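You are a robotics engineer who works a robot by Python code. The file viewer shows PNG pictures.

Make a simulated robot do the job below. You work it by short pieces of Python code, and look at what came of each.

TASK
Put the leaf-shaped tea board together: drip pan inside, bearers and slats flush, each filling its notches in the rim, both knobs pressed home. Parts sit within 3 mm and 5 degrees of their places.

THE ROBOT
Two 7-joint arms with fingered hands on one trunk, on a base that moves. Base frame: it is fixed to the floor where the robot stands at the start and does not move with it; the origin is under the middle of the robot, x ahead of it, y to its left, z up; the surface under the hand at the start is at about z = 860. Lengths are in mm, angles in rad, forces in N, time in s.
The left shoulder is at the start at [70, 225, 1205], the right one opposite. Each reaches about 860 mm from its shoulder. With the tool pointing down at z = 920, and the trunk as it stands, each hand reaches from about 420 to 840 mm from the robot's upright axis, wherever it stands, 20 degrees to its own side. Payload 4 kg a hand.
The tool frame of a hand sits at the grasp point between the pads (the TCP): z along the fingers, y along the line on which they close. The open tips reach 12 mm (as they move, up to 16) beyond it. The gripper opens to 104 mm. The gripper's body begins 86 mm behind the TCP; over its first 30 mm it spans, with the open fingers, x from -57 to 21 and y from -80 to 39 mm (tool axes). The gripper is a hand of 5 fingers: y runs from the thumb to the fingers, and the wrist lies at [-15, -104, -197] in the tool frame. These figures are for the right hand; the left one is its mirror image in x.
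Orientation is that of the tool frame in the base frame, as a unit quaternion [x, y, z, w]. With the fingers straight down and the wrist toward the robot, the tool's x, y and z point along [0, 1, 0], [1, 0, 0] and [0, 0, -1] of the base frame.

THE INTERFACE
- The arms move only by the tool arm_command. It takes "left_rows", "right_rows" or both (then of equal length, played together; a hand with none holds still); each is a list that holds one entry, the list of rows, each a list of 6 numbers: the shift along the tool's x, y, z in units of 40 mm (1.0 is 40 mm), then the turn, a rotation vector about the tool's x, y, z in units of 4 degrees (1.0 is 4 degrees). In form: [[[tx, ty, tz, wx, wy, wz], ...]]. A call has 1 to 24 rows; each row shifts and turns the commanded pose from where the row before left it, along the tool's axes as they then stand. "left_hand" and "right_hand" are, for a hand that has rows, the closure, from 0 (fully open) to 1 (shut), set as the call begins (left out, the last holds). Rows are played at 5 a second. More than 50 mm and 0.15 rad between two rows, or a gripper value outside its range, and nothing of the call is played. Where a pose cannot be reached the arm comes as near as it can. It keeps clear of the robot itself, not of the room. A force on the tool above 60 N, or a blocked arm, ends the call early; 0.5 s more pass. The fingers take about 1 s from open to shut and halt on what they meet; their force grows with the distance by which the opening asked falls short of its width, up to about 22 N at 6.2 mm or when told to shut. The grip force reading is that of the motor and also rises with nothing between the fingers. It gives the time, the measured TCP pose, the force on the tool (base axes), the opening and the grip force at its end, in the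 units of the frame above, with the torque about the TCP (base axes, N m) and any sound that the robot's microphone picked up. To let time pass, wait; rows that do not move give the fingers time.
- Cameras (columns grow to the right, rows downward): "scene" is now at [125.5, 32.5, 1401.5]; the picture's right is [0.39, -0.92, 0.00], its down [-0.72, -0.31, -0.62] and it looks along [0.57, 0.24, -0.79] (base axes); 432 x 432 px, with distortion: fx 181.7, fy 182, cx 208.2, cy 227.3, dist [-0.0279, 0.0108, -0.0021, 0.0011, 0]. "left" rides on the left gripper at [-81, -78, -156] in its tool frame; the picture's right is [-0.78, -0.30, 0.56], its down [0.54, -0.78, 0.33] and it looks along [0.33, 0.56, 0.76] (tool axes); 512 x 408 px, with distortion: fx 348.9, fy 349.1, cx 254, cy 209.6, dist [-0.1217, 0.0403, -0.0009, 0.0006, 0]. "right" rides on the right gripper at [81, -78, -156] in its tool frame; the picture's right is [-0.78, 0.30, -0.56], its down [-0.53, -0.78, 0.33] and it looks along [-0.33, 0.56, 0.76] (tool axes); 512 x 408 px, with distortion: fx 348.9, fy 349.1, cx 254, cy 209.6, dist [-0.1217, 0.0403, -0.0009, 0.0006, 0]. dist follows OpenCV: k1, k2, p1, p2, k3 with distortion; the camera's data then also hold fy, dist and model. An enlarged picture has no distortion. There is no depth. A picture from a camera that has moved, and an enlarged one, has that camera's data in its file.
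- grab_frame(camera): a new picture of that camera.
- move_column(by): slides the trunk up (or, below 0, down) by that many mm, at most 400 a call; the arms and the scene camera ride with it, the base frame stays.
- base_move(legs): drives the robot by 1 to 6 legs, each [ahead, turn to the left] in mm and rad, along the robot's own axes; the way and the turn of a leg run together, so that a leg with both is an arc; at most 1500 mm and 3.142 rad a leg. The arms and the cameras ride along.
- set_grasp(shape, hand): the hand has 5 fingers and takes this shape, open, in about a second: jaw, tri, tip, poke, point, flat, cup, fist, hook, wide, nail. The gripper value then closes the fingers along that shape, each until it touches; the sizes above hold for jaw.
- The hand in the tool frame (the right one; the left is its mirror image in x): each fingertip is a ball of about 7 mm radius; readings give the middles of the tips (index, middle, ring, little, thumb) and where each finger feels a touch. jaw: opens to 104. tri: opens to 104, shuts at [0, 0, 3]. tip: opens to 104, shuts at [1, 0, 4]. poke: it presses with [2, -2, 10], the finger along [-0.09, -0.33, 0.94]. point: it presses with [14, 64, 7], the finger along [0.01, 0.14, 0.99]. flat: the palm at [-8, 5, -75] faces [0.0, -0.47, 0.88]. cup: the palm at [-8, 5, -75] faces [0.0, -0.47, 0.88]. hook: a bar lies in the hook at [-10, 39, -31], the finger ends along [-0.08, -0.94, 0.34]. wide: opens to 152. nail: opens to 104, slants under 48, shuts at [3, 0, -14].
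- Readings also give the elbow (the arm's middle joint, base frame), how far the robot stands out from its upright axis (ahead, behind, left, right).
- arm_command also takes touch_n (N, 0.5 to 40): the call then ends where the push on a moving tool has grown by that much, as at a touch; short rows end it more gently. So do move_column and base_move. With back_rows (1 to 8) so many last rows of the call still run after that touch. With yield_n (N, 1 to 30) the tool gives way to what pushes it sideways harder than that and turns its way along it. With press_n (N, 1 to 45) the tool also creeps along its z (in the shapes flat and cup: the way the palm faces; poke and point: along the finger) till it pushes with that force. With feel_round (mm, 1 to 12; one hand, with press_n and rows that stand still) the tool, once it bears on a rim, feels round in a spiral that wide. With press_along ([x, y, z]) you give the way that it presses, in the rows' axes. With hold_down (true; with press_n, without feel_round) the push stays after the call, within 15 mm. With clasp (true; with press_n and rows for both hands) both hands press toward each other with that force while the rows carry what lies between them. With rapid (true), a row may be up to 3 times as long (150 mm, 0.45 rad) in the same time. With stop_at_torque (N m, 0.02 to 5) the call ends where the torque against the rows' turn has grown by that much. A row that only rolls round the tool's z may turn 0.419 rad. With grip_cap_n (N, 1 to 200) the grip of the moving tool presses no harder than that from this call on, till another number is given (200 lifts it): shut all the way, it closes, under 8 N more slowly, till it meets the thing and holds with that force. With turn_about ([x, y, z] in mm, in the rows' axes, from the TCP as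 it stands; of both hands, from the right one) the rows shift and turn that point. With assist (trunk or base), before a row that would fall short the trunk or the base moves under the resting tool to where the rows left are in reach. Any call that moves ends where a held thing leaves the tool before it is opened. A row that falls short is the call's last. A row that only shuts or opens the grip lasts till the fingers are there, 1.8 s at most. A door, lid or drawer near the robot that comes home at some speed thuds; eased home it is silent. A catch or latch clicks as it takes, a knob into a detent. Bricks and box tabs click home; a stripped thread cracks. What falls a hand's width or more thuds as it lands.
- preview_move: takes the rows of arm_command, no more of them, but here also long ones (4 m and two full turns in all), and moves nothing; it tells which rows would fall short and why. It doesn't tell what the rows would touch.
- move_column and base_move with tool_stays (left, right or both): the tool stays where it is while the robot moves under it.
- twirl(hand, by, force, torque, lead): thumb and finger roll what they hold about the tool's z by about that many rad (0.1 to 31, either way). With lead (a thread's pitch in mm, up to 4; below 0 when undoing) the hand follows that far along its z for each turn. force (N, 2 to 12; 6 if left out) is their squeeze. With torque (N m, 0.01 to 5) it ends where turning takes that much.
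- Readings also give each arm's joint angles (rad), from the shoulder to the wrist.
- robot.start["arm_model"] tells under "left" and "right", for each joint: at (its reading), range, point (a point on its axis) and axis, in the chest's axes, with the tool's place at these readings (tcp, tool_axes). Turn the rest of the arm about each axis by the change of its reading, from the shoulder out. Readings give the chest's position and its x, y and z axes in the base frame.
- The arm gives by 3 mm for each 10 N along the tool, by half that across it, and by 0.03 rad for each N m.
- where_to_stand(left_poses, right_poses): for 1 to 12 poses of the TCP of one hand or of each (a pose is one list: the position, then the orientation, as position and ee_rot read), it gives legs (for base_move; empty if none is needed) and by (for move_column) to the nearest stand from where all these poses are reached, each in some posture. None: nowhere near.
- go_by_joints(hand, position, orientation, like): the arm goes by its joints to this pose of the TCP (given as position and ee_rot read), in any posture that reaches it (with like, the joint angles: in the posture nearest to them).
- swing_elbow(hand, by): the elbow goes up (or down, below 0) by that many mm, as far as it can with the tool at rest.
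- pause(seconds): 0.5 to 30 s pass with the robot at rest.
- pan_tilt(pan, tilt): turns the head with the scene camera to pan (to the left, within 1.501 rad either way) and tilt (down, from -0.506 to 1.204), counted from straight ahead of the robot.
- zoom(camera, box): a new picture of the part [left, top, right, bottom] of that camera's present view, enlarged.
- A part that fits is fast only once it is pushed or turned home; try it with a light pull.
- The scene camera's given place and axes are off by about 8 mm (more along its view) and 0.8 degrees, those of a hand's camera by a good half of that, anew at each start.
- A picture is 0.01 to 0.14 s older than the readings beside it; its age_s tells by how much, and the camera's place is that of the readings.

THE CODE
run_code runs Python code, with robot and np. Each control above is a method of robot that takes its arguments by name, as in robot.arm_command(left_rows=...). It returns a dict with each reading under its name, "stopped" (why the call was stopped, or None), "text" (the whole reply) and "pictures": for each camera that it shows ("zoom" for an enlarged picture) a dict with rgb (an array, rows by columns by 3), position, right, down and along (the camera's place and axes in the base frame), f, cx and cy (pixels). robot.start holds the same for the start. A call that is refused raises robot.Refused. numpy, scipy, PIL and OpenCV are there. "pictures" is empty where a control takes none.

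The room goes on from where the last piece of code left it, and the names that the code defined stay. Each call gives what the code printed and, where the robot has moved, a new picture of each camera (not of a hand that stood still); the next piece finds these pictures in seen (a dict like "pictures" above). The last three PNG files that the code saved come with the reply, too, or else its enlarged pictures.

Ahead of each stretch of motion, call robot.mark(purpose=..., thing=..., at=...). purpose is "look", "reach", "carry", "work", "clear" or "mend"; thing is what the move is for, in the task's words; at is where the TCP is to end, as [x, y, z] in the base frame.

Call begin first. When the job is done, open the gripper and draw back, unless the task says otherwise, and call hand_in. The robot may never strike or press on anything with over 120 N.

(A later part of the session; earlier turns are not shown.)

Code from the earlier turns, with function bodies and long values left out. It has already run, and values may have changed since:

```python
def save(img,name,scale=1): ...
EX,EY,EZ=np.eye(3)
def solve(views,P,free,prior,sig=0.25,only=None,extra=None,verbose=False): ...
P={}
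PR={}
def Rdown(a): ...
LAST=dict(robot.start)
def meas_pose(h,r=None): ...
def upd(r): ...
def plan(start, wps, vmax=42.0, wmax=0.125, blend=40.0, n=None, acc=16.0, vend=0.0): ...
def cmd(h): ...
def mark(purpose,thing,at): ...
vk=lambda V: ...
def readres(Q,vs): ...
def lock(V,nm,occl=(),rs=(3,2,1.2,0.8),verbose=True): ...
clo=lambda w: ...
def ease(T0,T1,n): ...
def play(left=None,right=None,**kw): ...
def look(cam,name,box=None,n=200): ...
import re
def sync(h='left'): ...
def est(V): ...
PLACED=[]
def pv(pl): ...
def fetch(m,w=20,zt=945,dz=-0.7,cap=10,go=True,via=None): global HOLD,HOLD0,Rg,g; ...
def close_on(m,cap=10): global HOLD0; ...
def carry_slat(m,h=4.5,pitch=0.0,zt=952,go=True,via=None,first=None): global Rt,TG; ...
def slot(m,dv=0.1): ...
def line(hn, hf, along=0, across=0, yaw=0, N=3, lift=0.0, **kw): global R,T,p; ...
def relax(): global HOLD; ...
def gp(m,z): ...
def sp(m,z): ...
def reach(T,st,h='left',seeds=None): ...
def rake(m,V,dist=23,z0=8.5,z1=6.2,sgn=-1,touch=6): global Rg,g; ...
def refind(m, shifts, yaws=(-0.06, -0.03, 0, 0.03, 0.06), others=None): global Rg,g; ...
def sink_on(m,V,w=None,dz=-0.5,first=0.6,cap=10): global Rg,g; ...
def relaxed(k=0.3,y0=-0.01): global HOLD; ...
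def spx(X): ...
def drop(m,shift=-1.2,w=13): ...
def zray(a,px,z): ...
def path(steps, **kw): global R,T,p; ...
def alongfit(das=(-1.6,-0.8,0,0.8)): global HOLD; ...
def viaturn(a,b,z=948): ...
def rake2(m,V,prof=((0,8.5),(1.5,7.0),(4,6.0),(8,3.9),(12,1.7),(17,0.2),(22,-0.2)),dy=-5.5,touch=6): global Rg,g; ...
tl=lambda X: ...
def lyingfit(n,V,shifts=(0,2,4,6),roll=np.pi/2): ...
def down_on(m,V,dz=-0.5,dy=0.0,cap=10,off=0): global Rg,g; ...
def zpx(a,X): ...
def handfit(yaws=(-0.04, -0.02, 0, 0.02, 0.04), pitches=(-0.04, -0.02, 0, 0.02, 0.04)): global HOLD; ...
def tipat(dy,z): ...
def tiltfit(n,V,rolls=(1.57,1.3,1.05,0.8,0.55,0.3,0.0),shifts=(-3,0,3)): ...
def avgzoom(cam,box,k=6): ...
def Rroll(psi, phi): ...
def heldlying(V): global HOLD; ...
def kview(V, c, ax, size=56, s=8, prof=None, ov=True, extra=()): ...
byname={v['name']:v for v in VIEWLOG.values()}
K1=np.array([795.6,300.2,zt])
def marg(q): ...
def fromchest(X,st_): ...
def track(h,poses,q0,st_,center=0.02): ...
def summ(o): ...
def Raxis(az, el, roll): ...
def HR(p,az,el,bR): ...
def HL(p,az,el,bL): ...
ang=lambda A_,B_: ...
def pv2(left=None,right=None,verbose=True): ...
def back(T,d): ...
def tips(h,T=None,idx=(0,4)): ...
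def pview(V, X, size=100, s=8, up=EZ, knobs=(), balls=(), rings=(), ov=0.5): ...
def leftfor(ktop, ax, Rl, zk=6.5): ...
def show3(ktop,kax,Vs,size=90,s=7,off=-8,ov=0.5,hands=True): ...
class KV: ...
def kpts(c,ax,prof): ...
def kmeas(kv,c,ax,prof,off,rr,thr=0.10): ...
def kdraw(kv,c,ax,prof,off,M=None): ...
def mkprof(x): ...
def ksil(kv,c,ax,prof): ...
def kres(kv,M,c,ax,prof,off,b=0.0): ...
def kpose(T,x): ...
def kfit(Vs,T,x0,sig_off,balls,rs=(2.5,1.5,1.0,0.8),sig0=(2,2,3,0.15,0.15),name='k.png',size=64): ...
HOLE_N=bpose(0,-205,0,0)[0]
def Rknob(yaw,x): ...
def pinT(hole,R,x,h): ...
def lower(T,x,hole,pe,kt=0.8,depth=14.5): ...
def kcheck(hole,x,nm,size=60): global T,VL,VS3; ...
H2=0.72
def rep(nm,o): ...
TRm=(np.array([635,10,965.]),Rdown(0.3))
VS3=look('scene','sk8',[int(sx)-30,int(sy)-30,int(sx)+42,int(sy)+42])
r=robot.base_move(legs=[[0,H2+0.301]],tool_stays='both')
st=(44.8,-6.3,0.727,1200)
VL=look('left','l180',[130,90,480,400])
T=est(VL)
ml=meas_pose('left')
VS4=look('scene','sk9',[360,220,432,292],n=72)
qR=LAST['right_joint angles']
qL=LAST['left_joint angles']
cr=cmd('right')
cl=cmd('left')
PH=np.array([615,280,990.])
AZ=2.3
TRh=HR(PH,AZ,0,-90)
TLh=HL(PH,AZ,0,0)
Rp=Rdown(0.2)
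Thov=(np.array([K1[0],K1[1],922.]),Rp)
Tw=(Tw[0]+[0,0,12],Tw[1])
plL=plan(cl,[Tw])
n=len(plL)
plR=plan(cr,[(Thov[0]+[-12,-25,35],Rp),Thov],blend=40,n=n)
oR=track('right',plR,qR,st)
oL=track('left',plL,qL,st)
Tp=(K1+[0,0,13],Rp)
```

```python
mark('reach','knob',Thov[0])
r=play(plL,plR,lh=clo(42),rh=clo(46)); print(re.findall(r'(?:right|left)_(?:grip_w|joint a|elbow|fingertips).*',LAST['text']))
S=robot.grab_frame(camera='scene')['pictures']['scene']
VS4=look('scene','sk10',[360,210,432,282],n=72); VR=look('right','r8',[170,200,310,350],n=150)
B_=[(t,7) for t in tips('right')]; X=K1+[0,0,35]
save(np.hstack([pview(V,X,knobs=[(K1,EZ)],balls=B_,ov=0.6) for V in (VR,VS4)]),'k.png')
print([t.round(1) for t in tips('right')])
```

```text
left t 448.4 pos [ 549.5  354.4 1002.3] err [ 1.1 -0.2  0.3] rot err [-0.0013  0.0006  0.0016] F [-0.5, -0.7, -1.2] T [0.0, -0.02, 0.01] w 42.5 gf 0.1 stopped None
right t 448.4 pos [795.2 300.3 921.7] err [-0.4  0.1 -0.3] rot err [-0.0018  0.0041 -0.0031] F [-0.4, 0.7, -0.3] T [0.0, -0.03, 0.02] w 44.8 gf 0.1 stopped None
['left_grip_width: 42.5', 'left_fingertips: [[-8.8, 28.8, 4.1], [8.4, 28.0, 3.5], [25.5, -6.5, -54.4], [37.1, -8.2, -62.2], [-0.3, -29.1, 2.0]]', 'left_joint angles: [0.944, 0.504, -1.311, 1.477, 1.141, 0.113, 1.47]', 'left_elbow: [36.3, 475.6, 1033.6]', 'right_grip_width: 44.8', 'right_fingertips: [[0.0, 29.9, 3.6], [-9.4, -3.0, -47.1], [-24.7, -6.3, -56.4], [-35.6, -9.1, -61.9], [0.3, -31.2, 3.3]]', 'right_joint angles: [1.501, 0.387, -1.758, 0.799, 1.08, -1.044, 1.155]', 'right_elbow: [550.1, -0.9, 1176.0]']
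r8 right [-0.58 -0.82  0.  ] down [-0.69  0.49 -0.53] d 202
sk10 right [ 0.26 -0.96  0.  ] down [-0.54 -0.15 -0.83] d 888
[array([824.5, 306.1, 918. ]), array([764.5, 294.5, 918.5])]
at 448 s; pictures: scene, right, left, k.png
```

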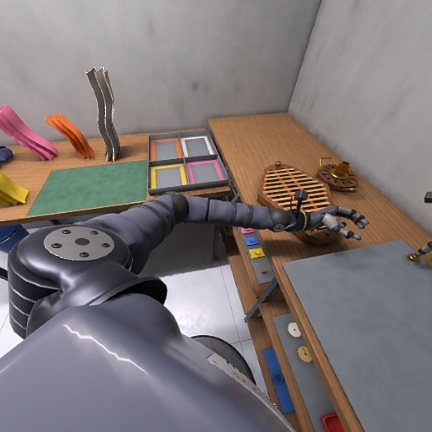

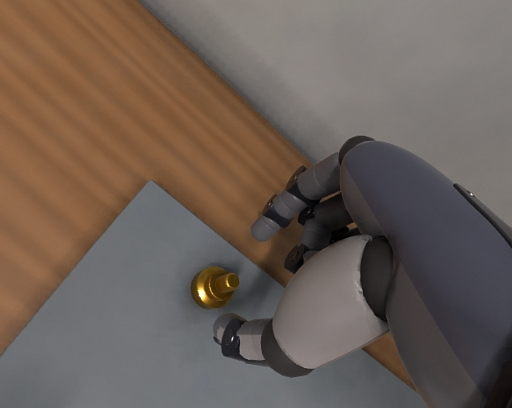

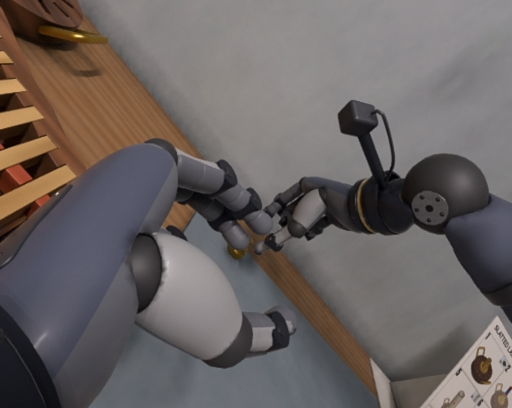

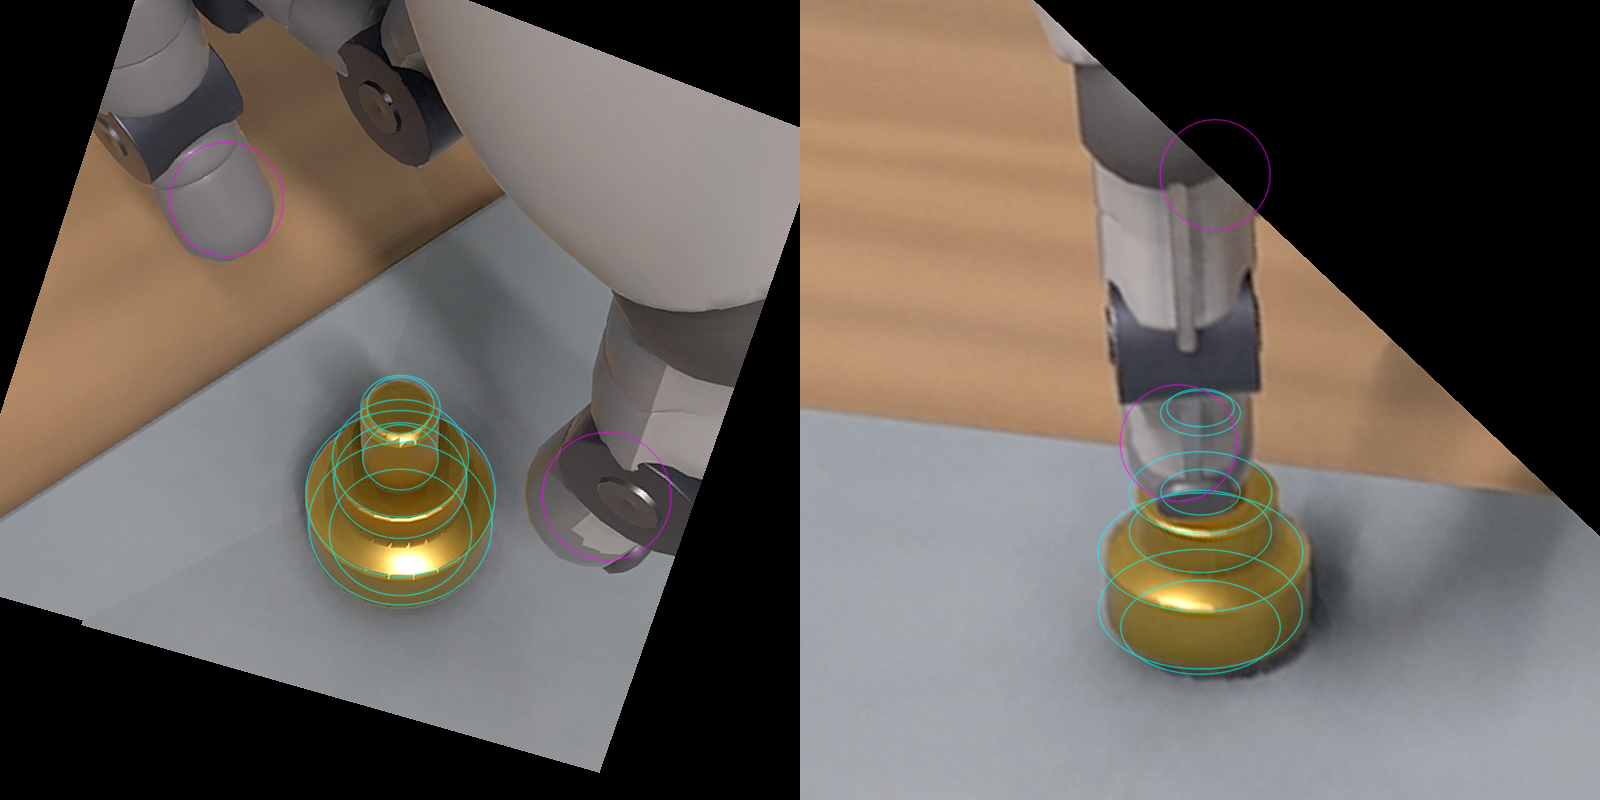

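```python
c=cmd('right'); Tg=(c[0]+c[1]@[0.6,0.5,39.6],c[1])
mark('reach','knob',Tg[0])
r=play(None,ease(c,Tg,5),rh=clo(40))
if r['stopped'] is None and np.linalg.norm(LAST['right_contact_force'])<5:
    r=play(None,[Tg]*3,rh=1.0,grip_cap_n=14)
print(re.findall(r'right_(?:grip|finger|touch).*',LAST['text']))
VS4=look('scene','sk11',[360,210,432,282],n=72); VR=look('right','r9',[190,190,330,340],n=150)
B_=[(t,7) for t in tips('right')]; X=K1+[0,0,20]
save(np.hstack([pview(V,X,knobs=[(K1,EZ)],balls=B_,ov=0.4) for V in (VR,VS4)]),'k.png')
```

```text
right t 449.9 pos [797.6 300.4 882.1] err [ 1.6 -0.5 -0.3] rot err [-0.0031  0.0025 -0.0031] F [0.3, -0.2, -0.6] T [-0.03, -0.03, -0.01] w 38.1 gf 0.2 stopped None
right t 451.8 pos [797.3 301.  881. ] err [ 1.3  0.1 -1.4] rot err [-0.0031  0.0025 -0.0031] F [0.2, -0.3, 0.0] T [0.0, -0.01, -0.01] w 21.0 gf 13.8 stopped None
['right_grip_width: 21.0', 'right_gripper_force: 13.8', 'right_fingertips: [[0.3, 17.5, 4.5], [-8.2, -3.3, -56.1], [-24.7, -6.4, -64.1], [-36.5, -7.8, -68.9], [-0.8, -17.6, 3.1]]', 'right_touch: [[0.3, 12.4, 3.8], -, -, -, [1.0, -13.1, 3.8]]']
r9 right [-0.58 -0.81  0.  ] down [-0.66  0.47 -0.59] d 181
sk11 right [ 0.26 -0.96  0.  ] down [-0.55 -0.15 -0.82] d 897
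at 452 s; pictures: scene, right, k.png
```

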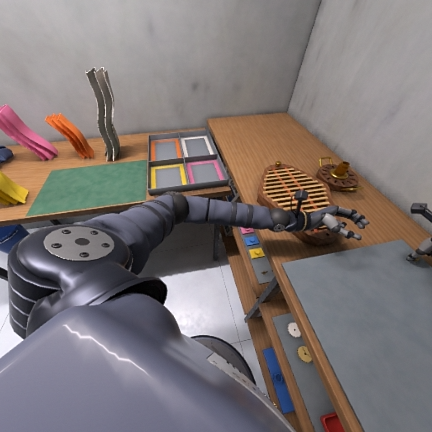

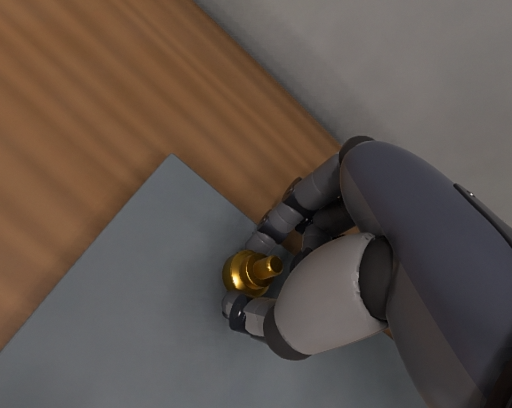

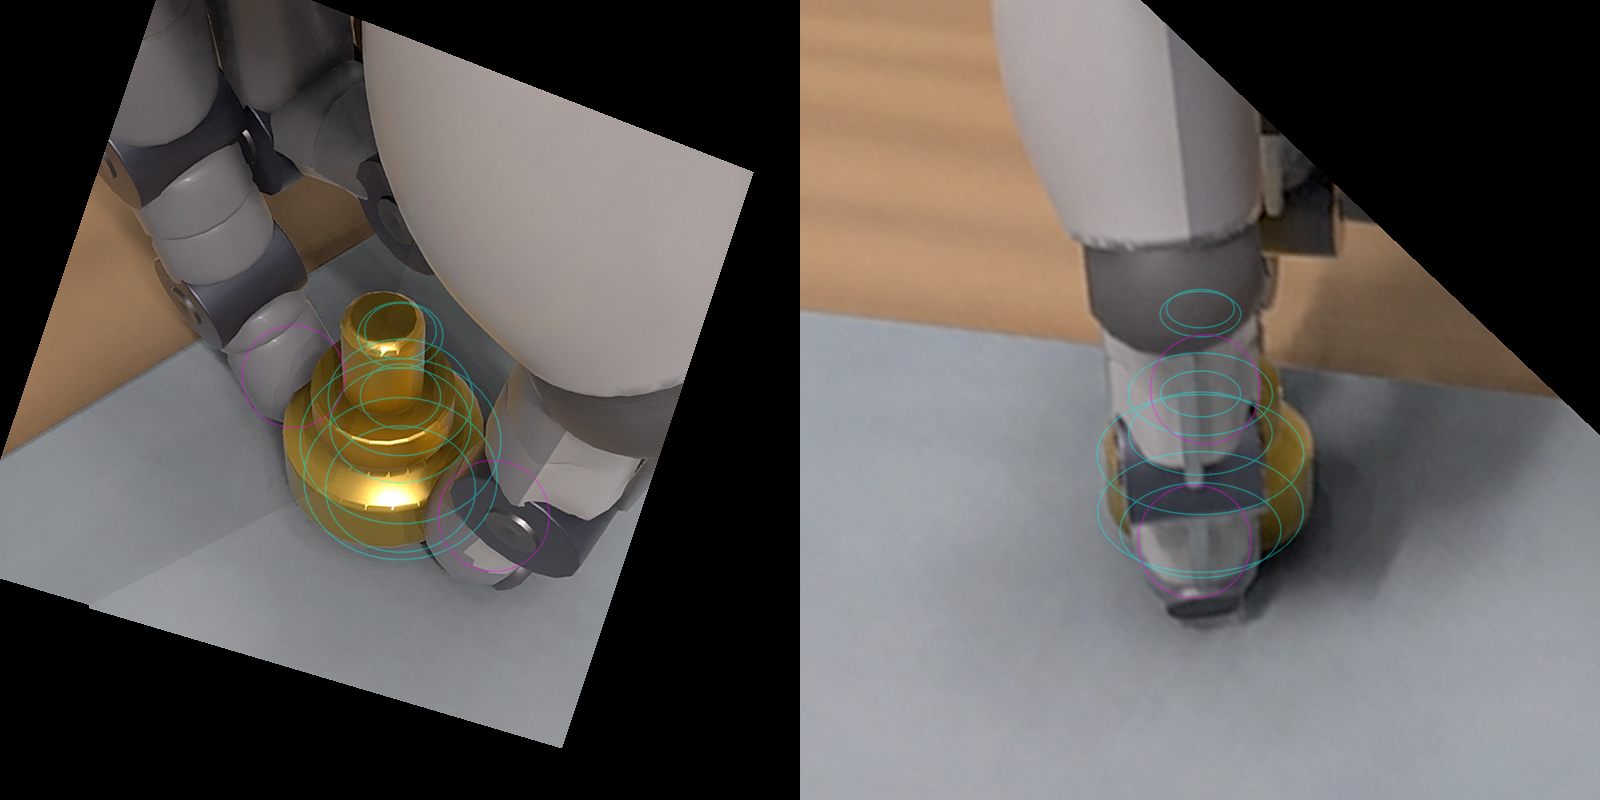

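```python
KR=np.array([0.6,-0.3,12.7]); c=cmd('right')
plR=plan(c,[(c[0]+[0,0,50],c[1]),TRh],blend=45,vmax=30,wmax=0.115)
ktop=TRh[0]+TRh[1]@KR; TLg=leftfor(ktop,-TRh[1][:,2],TLh[1]); Tpre=back(TLg,30)
n=len(plR); cl=cmd('left'); plL=[cl]*(n-9)+ease(cl,Tpre,9); print(n)
t=pv2(plL,plR)
if 'every row' in t and n<=24:
    mark('carry','knob',TRh[0])
    r=play(plL,plR); print(r['stopped']); print(re.findall(r'(?:right|left)_(?:grip|finger|touch|joint a|elbow).*',LAST['text']))
    S=robot.grab_frame(camera='scene')['pictures']['scene']; sx,sy=spx(PH); SB=[min(360,int(sx)-36),int(sy)-40,min(360,int(sx)-36)+72,int(sy)+32]
    VS2=look('scene','sk12',SB,n=72); VR=look('right','r10',[130,210,310,380],n=180); VL=look('left','l181',[200,190,360,350],n=160)
    TR=meas_pose('right'); ktop=TR[0]+TR[1]@KR; kax=-TR[1][:,2]
    show3(ktop,kax,(VR,VL,VS2),off=0)
```

```text
20
every row is in reach
left fingertips at the last pose, as now bent (base frame): [[612.0, 325.0, 999.0], [612.0, 325.0, 981.0], [546.0, 346.0, 965.0], [541.0, 350.0, 953.0], [569.0, 288.0, 990.0]]
right fingertips at the last pose, as now bent (base frame): [[613.0, 283.0, 973.0], [647.0, 233.0, 993.0], [639.0, 216.0, 997.0], [635.0, 205.0, 997.0], [613.0, 283.0, 1008.0]]
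left t 456.3 pos [589.5 309.6 989.8] err [ 1.6 -0.1 -0.5] rot err [-0.0007  0.0019  0.001 ] F [0.1, 0.5, 0.3] T [-0.02, -0.01, 0.0] w 42.5 gf 0.0 stopped None
right t 456.3 pos [616.2 280.4 988.9] err [ 1.2  0.4 -1.1] rot err [ 0.0008  0.0018 -0.0052] F [-0.1, 0.9, -0.3] T [0.03, 0.03, 0.01] w 20.4 gf 13.6 stopped None
None
['left_grip_width: 42.5', 'left_gripper_force: 0.0', 'left_fingertips: [[-8.8, 28.8, 4.1], [8.4, 28.0, 3.5], [25.5, -6.5, -54.4], [37.1, -8.2, -62.2], [-0.3, -29.1, 2.0]]', 'left_joint angles: [0.838, 0.314, -1.166, 1.377, 1.098, 0.021, 1.344]', 'left_elbow: [75.3, 431.9, 994.6]', 'right_grip_width: 20.4', 'right_gripper_force: 13.6', 'right_fingertips: [[1.3, 17.5, 3.8], [-7.9, -2.4, -59.2], [-25.5, -4.0, -66.5], [-37.0, -4.6, -69.8], [0.0, -16.9, 3.0]]', 'right_touch: [[0.4, 14.0, 4.4], -, -, -, [0.7, -12.4, 3.4]]', 'right_joint angles: [1.15, 0.764, -1.161, 1.14, 2.162, -1.3, 1.742]', 'right_elbow: [559.6, -135.4, 1107.5]']
r10 right [ 0.41  0.91 -0.  ] down [ 0.35 -0.15 -0.93] d 197
l181 right [-0.42 -0.91  0.  ] down [-0.33  0.15 -0.93] d 217
sk12 right [ 0.33 -0.94  0.  ] down [-0.57 -0.2  -0.8 ] d 690
at 456 s; pictures: scene, right, left, k.png
```

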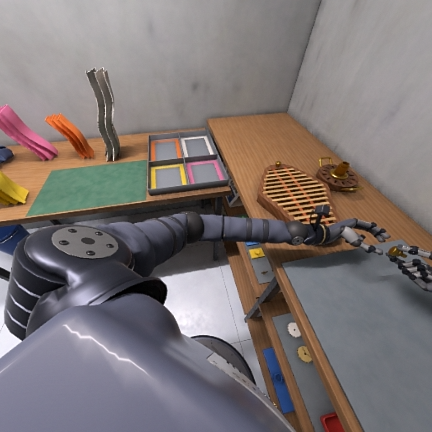

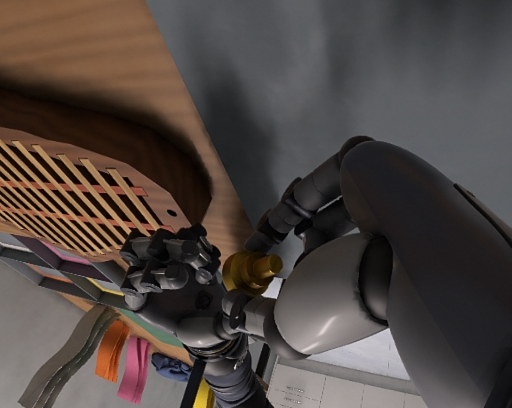

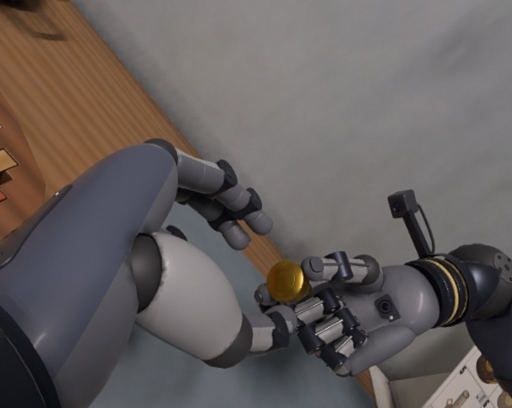

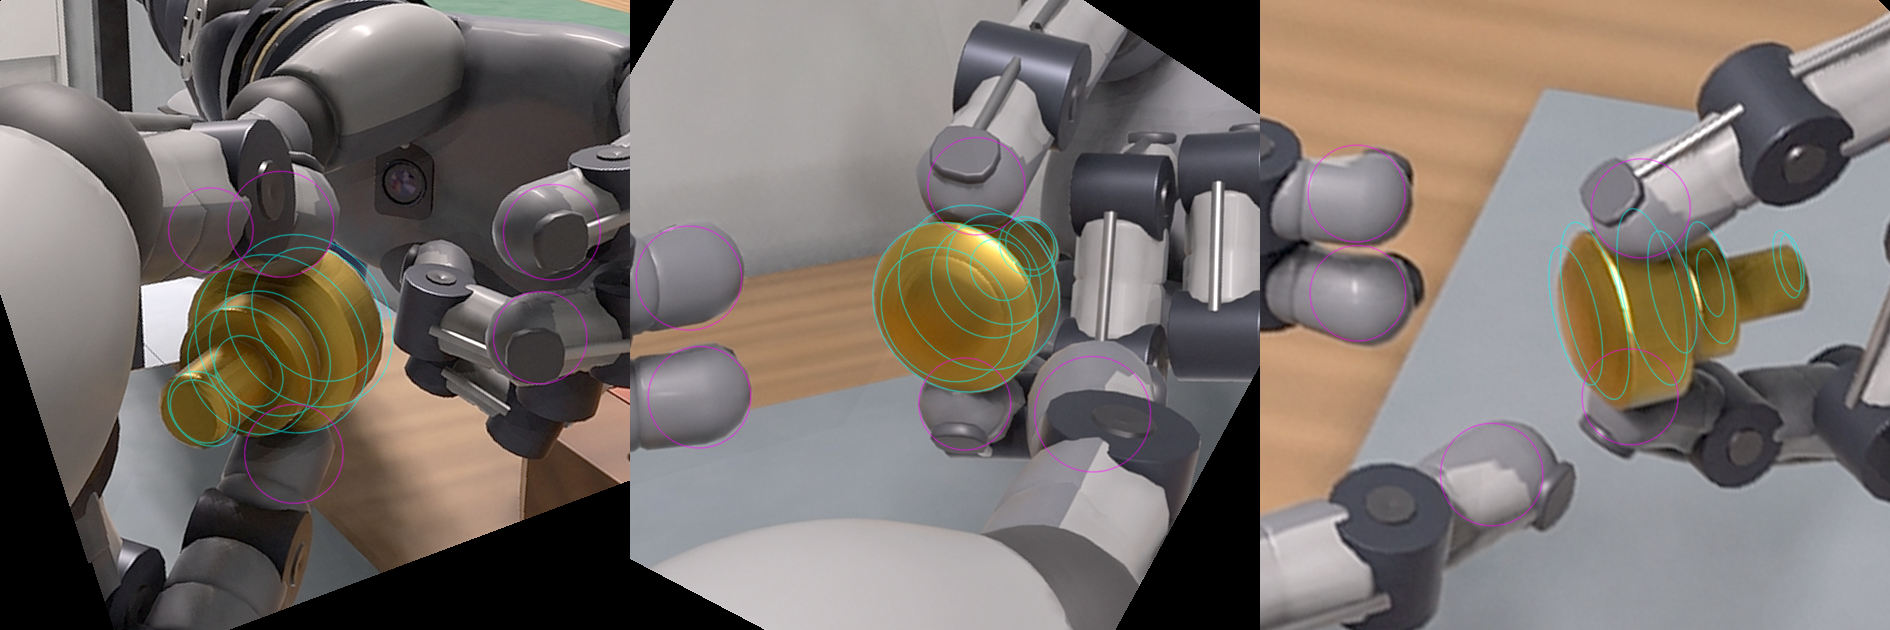

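```python
kt=ktop+[-0.2,-0.3,-0.3]; cl=cmd('left'); ml=meas_pose('left')
tgt=kt+kax*2.5-ml[1][:,1]*1.0
Tg=(cl[0]+(tgt-ml[0]),cl[1]); print((Tg[0]-cl[0])@cl[1])
mark('reach','knob',tgt)
r=play(ease(cl,Tg,5),None)
ml=meas_pose('left'); e=(tgt-ml[0])@ml[1]; print('rest',e.round(2))
if r['stopped'] is None and np.linalg.norm(LAST['left_contact_force'])<3 and np.abs(e).max()<2.6:
    Tg=(Tg[0]+Tg[1]@(0.5*e),Tg[1]); r=play([Tg]*3,None,lh=1.0,grip_cap_n=16)
print(re.findall(r'(?:right|left)_(?:grip|finger|touch|contact).*',LAST['text']))
VS2=look('scene','sk13',SB,n=72); VR=look('right','r11',[130,210,310,380],n=180); VL=look('left','l182',[180,190,340,350],n=160)
show3(kt,kax,(VR,VL,VS2),off=8,ov=0.35)
```

```text
[ 0.88003269 -0.24057649 29.45942692]
left t 457.6 pos [607.6 285.7 990.5] err [ 0.2 -1.9  1.1] rot err [-0.0033  0.003   0.001 ] F [1.2, -0.1, -0.7] T [-0.02, 0.01, -0.01] w 42.5 gf 0.1 stopped None
rest [ 1.57  2.19 -0.42]
left t 458.7 pos [608.4 288.5 988.6] err [ 0.4  0.  -0. ] rot err [-0.0007  0.0019  0.001 ] F [0.4, 0.9, 0.1] T [-0.02, 0.01, -0.01] w 21.2 gf 0.4 stopped None
['left_contact_force: [0.4, 0.9, 0.1]', 'left_grip_width: 21.2', 'left_gripper_force: 0.4', 'left_fingertips: [[-9.2, 15.7, 3.4], [8.8, 15.6, 4.1], [25.5, -6.5, -54.4], [37.1, -8.2, -62.2], [0.2, -21.1, 2.8]]', 'left_touch: [[-6.2, 11.0, 3.3], [6.3, 11.0, 4.6], -, -, [-0.9, -13.3, 3.0]]', 'right_contact_force: [-1.4, -1.1, -0.4]', 'right_grip_width: 20.4', 'right_gripper_force: 13.6', 'right_fingertips: [[1.3, 17.5, 3.8], [-7.9, -2.4, -59.2], [-25.5, -4.0, -66.5], [-37.0, -4.6, -69.8], [0.0, -16.9, 3.0]]', 'right_touch: [[0.2, 13.7, 4.6], -, -, -, [1.2, -11.7, 3.0]]']
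r11 right [ 0.38  0.92 -0.  ] down [ 0.37 -0.15 -0.92] d 192
l182 right [-0.38 -0.93  0.  ] down [-0.36  0.15 -0.92] d 197
sk13 right [ 0.32 -0.95  0.  ] down [-0.57 -0.19 -0.8 ] d 693
at 459 s; pictures: scene, right, left, k.png
```

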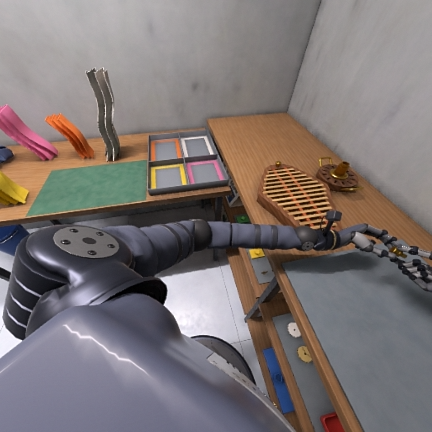

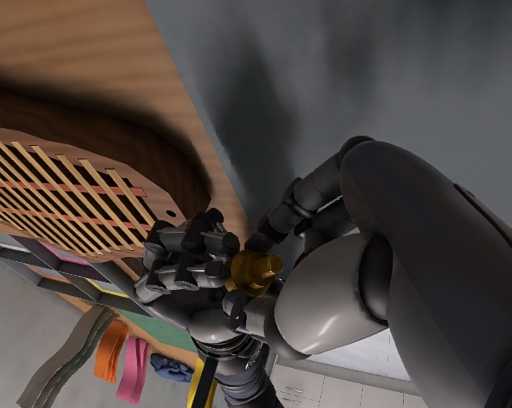

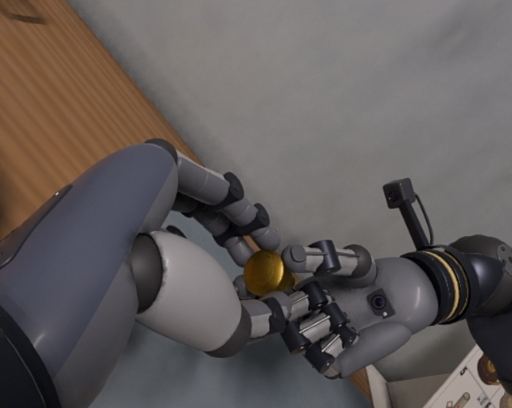

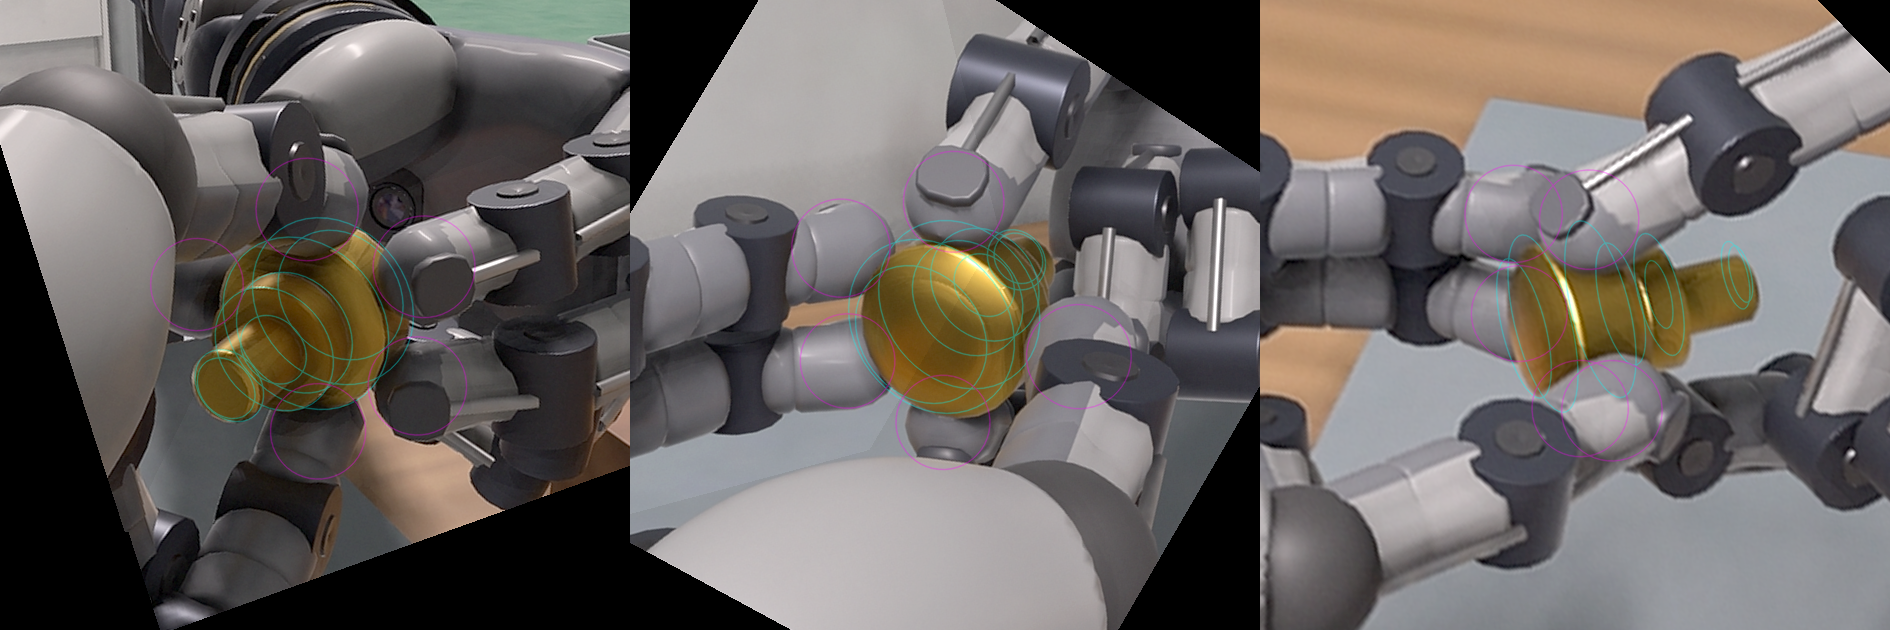

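```python
r=play([cmd('left')]*2,None,lh=1.0)
print(re.findall(r'(?:right|left)_(?:grip|finger|touch|contact).*',LAST['text']))
if LAST['left_gripper_force']>8 and LAST['left_grip_width']>16:
    c=cmd('right'); Tb=back(c,55)
    mark('clear','knob',Tb[0])
    r=play(None,[c]*2+ease(c,Tb,5),rh=clo(46))
    print(re.findall(r'(?:right|left)_(?:grip|finger|touch|contact).*',LAST['text']))
    VS2=look('scene','sk14',SB,n=72); VR=look('right','r12',[130,210,310,380],n=180); VL=look('left','l183',[180,190,340,350],n=160)
    solve([],P,vk(VL),PR,extra=lambda Q:readres(Q,[VL])); T=est(VL); tl_=tips('left',T,(0,1,4))
    XK=kfit([VR,VL,VS2],T,np.array([0,2.0,4.5,0,0.0]),[1.0,0.05,1.0],[[(tl_[0],9),(tl_[1],9)],[(tl_[2],10)],[(tl_[2],10),(tl_[0],8)]])
```

```text
left t 459.6 pos [608.4 288.1 988.7] err [ 0.4 -0.4  0.1] rot err [-0.0007  0.0019  0.001 ] F [1.7, 1.3, -0.6] T [-0.02, -0.05, 0.01] w 17.6 gf 15.9 stopped None
['left_contact_force: [1.7, 1.3, -0.6]', 'left_grip_width: 17.6', 'left_gripper_force: 15.9', 'left_fingertips: [[-8.7, 14.5, 4.0], [9.6, 14.3, 4.0], [24.4, -8.0, -60.4], [36.2, -7.2, -66.8], [-0.3, -18.2, 2.6]]', 'left_touch: [[-6.1, 9.6, 3.5], [6.8, 10.0, 4.2], -, -, [-0.3, -12.8, 3.3]]', 'right_contact_force: [-1.0, -0.9, -0.7]', 'right_grip_width: 20.2', 'right_gripper_force: 13.7', 'right_fingertips: [[1.3, 17.5, 3.8], [-7.9, -2.4, -59.2], [-25.5, -4.0, -66.5], [-37.0, -4.6, -69.8], [0.0, -16.9, 3.0]]', 'right_touch: [[0.2, 14.0, 4.4], -, -, -, [0.2, -11.5, 3.1]]']
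right t 462.5 pos [652.1 238.3 989.4] err [ 0.5 -0.7 -0.6] rot err [ 0.0013  0.0005 -0.0002] F [0.5, -0.2, -0.3] T [-0.03, -0.03, 0.0] w 44.8 gf 0.1 stopped None
['left_contact_force: [0.2, 0.2, 0.0]', 'left_grip_width: 16.8', 'left_gripper_force: 15.9', 'left_fingertips: [[-8.7, 14.5, 4.0], [9.6, 14.3, 4.0], [24.3, -3.9, -66.6], [37.4, -5.1, -71.1], [-0.5, -18.8, 2.5]]', 'left_touch: [[-6.4, 10.3, 3.8], [7.2, 10.3, 4.1], -, -, [-1.2, -13.9, 4.4]]', 'right_contact_force: [0.5, -0.2, -0.3]', 'right_grip_width: 44.8', 'right_gripper_force: 0.1', 'right_fingertips: [[0.4, 29.9, 3.4], [-8.6, -3.3, -48.3], [-24.8, -7.2, -55.8], [-36.8, -7.4, -61.7], [-1.2, -31.3, 2.2]]']
pose [ 0.35 -0.39  5.63] tilt [ 0.018 -0.011] offs [ 0.25 -1.31  0.01  0.   -0.21  0.49] [131, 139, 211]
at 462 s; pictures: scene, right, left, k.png
```

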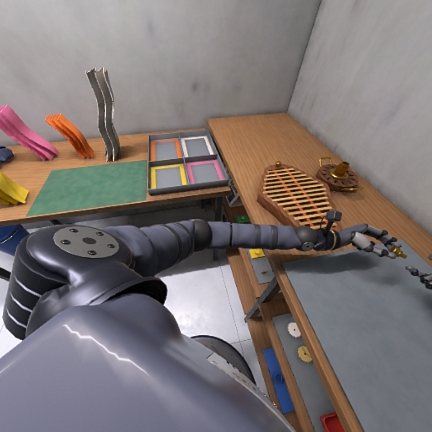

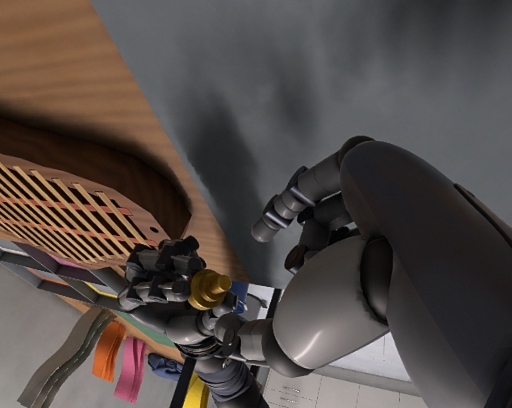

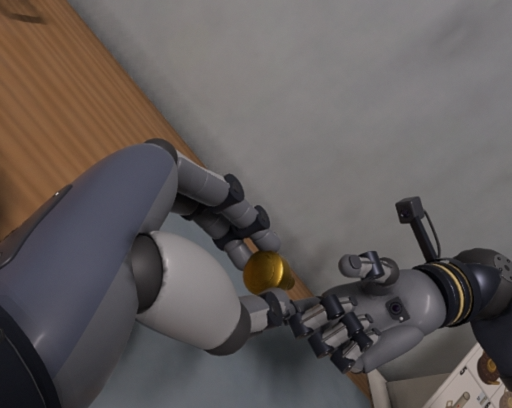

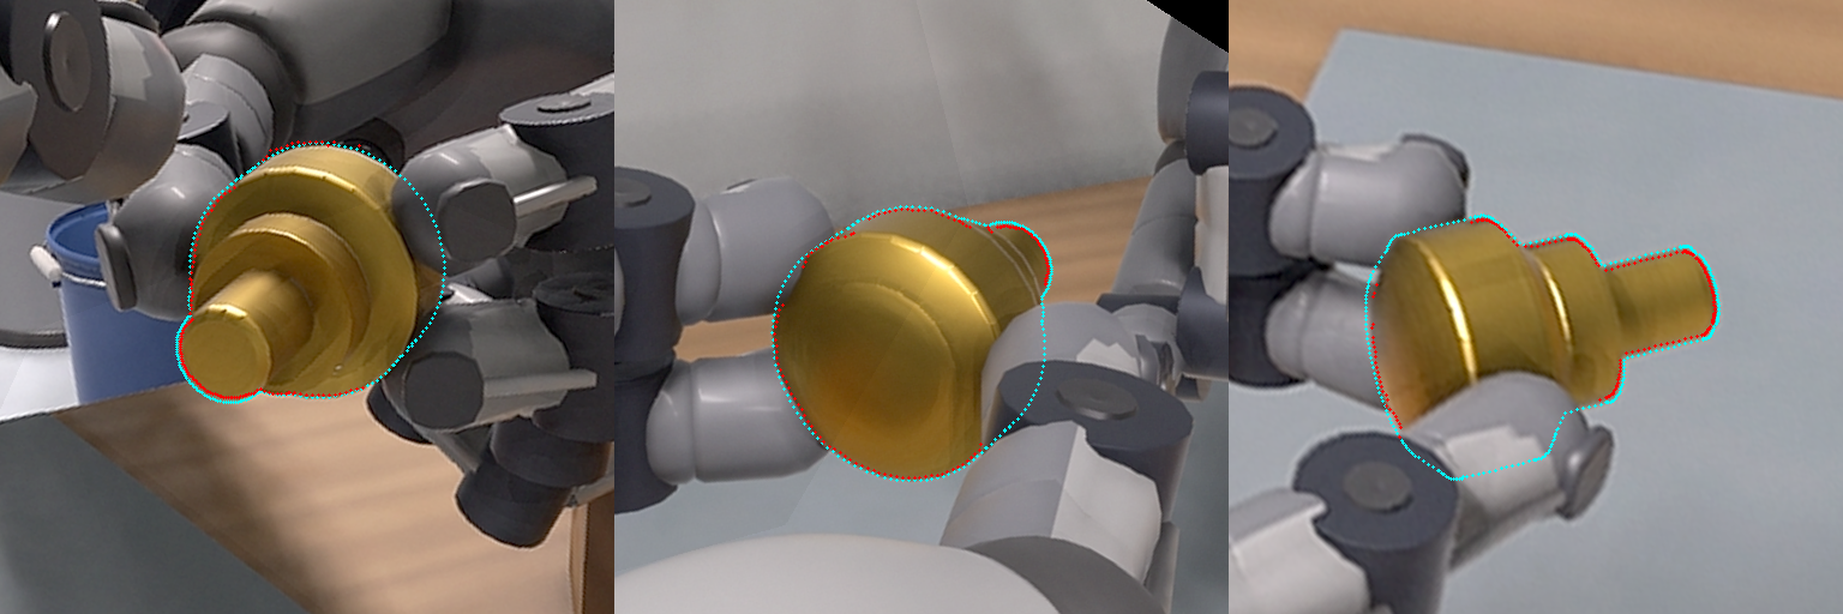

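```python
Rk=Rknob(0.7,XK); Th=pinT(HOLE_N,Rk,XK,12); print(Th[0])
cl=cmd('left')
plL=plan(cl,[(Th[0]+[0,0,32],Rk),Th],blend=30)
print(len(plL),[tuple(int(v) for v in T[0]) for T in plL])
t=pv2(plL)
if 'every row' in t and len(plL)<=24:
    mark('carry','knob',Th[0])
    r=play(plL,None)
    print(re.findall(r'left_(?:grip|finger|touch|contact|joint a).*',LAST['text']))
    S=robot.grab_frame(camera='scene')['pictures']['scene']; sx,sy=spx(HOLE_N+[0,0,20])
    VS3=look('scene','sk15',[int(sx)-36,int(sy)-36,int(sx)+36,int(sy)+36],n=72)
    VL=look('left','l184',[150,100,400,400]); lock(VL,['board']+PLACED); T=est(VL); ml=meas_pose('left'); tl_=tips('left',T,(0,1,4))
    x=kfit([VL,VS3],T,XK.copy(),[0.02,1.0],[[(tl_[2],10)],[(tl_[2],10),(tl_[0],8),(tl_[1],8)]],sig0=(2,2,0.3,0.05,0.05),name='k2.png')
    c,ax=kpose(T,x); print('pin end - hole',(c+33.9*ax-HOLE_N).round(2),ax.round(3))
    save(np.hstack([pview(V,HOLE_N+[0,0,18],70,12,knobs=[(c,ax)],rings=[(HOLE_N,EZ,5.1)],ov=0.4) for V in (VL,VS3)]),'k.png')
```

```text
[538.8764459  410.05945327 949.9575123 ]
16 [(606, 290, 988), (603, 296, 988), (598, 305, 987), (592, 315, 987), (587, 324, 986), (582, 334, 986), (576, 343, 985), (571, 352, 985), (565, 362, 984), (560, 371, 984), (555, 381, 983), (549, 390, 983), (544, 400, 982), (539, 408, 978), (538, 410, 959), (538, 410, 949)]
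every row is in reach
left fingertips at the last pose, as now bent (base frame): [[556.0, 412.0, 946.0], [544.0, 427.0, 946.0], [519.0, 427.0, 1015.0], [510.0, 436.0, 1020.0], [525.0, 398.0, 947.0]]
left t 466.1 pos [541.2 408.6 949.7] err [ 2.3 -1.5 -0.3] rot err [ 0.0013 -0.0019 -0.0001] F [-0.3, -0.3, -0.4] T [-0.02, -0.02, -0.02] w 16.7 gf 15.8 stopped None
['left_contact_force: [-0.3, -0.3, -0.4]', 'left_grip_width: 16.7', 'left_gripper_force: 15.8', 'left_fingertips: [[-8.7, 14.5, 4.0], [9.6, 14.3, 4.0], [24.3, -3.9, -66.6], [37.4, -5.1, -71.1], [-0.5, -18.8, 2.5]]', 'left_touch: [[-5.6, 10.2, 3.9], [6.6, 10.0, 4.0], -, -, [-1.2, -14.0, 2.7]]', 'left_joint angles: [1.262, 0.194, -1.295, 1.356, 0.654, -1.374, 1.098]']
n 25 med|e| 0.123 inl 0.96
l184 [ 0.0024 -0.0001 -0.0005 -0.1716 -0.901  -0.4478] [-1.   0.6 -1.  -0.2  0.4  0.5]
Traceback (most recent call last):
  File "code265", line 13, in <module>
    x=kfit([VL,VS3],T,XK.copy(),[0.02,1.0],[[(tl_[2],10)],[(tl_[2],10),(tl_[0],8),(tl_[1],8)]],sig0=(2,2,0.3,0.05,0.05),name='k2.png')
  File "code244", line 9, in kfit
    o=least_squares(f,x,loss=lambda z:np.array([np.where(np.arange(len(z))<len(z)-len(x),np.log1p(z),z),np.where(np.arange(len(z))<len(z)-len(x),1/(1+z),1),np.where(np.arange(len(z))<len(z)-len(x),-1/(1+z)**2,0)])); x=o.x
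  File "code244", line 8, in <lambda>
    f=lambda x:np.r_[np.concatenate([kres(kv,M,*kpose(T,x),PROF2,x[5+2*i:7+2*i],0.35) for i,(kv,M) in enumerate(zip(kvs,Ms))])/0.4,(x[:5]-x0)/np.array(sig0),x[5:]/np.repeat(sig_off,2)]
                                                                                                                                    ~~~~~^~~
ValueError: operands could not be broadcast together with shapes (5,) (11,)
at 466 s; pictures: scene, right, left, 3053_zoom.png, 3054_zoom.png, 3055_zoom.png
```

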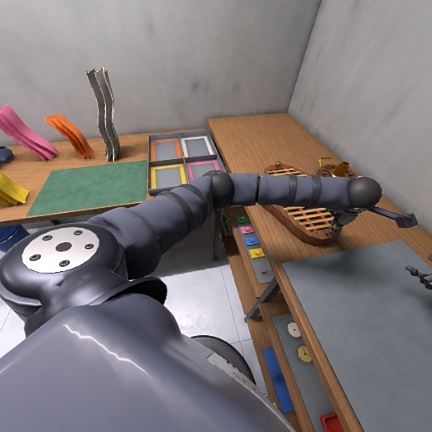

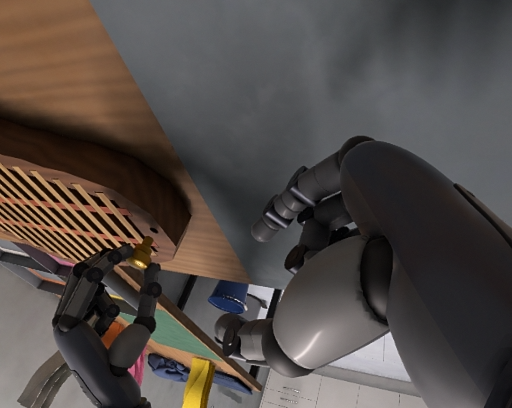

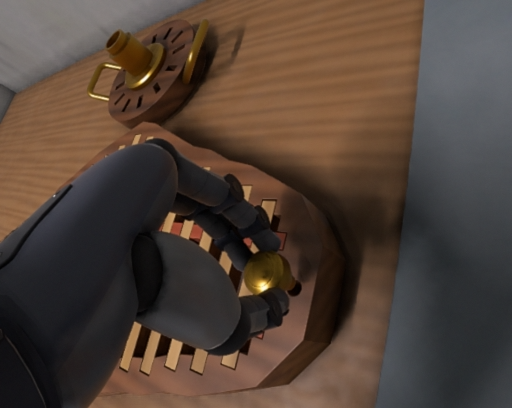

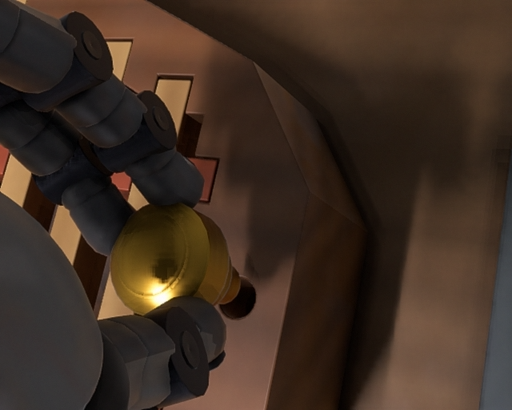

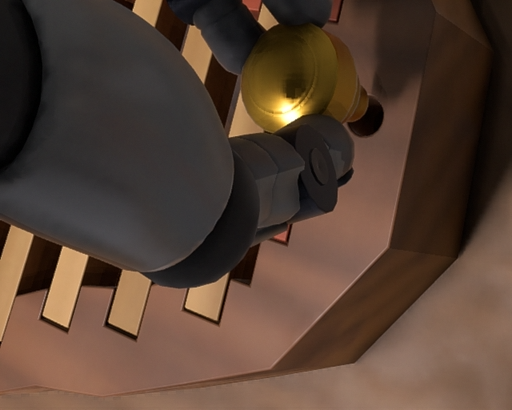

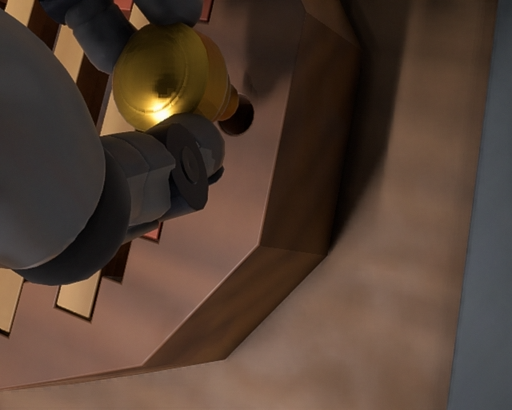

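```python
XK=XK[:5].copy()
VR=look('right','r13',[105,200,190,290],n=90)
x=kfit([VL,VS3,VR],T,XK,[0.02,1.0,1.5],[[(tl_[2],10)],[(tl_[2],10),(tl_[0],8),(tl_[1],8)],[]],sig0=(2,2,0.3,0.05,0.05),name='k2.png')[:5]
c,ax=kpose(T,x); print('pin end - hole',(c+33.9*ax-HOLE_N).round(2),ax.round(3))
save(np.hstack([pview(V,HOLE_N+[0,0,18],60,10,knobs=[(c,ax)],rings=[(HOLE_N,EZ,5.1)],ov=0.4) for V in (VL,VS3,VR)]),'k.png')
```

```text
pose [ 0.06 -0.44  5.55] tilt [ 0.013 -0.02 ] offs [ 0.   -0.    0.9   0.27 -0.76 -1.22] [147, 133, 241]
pin end - hole [ 1.62 -1.49 10.99] [-0.003 -0.009 -1.   ]
l184 right [ 0.99 -0.11  0.  ] down [-0.09 -0.85 -0.52] d 215
sk15 right [ 0.56 -0.83  0.  ] down [-0.55 -0.37 -0.75] d 726
r13 right [ 0.65  0.76 -0.  ] down [ 0.28 -0.24 -0.93] d 386
at 466 s; pictures: k2.png, k.png
```

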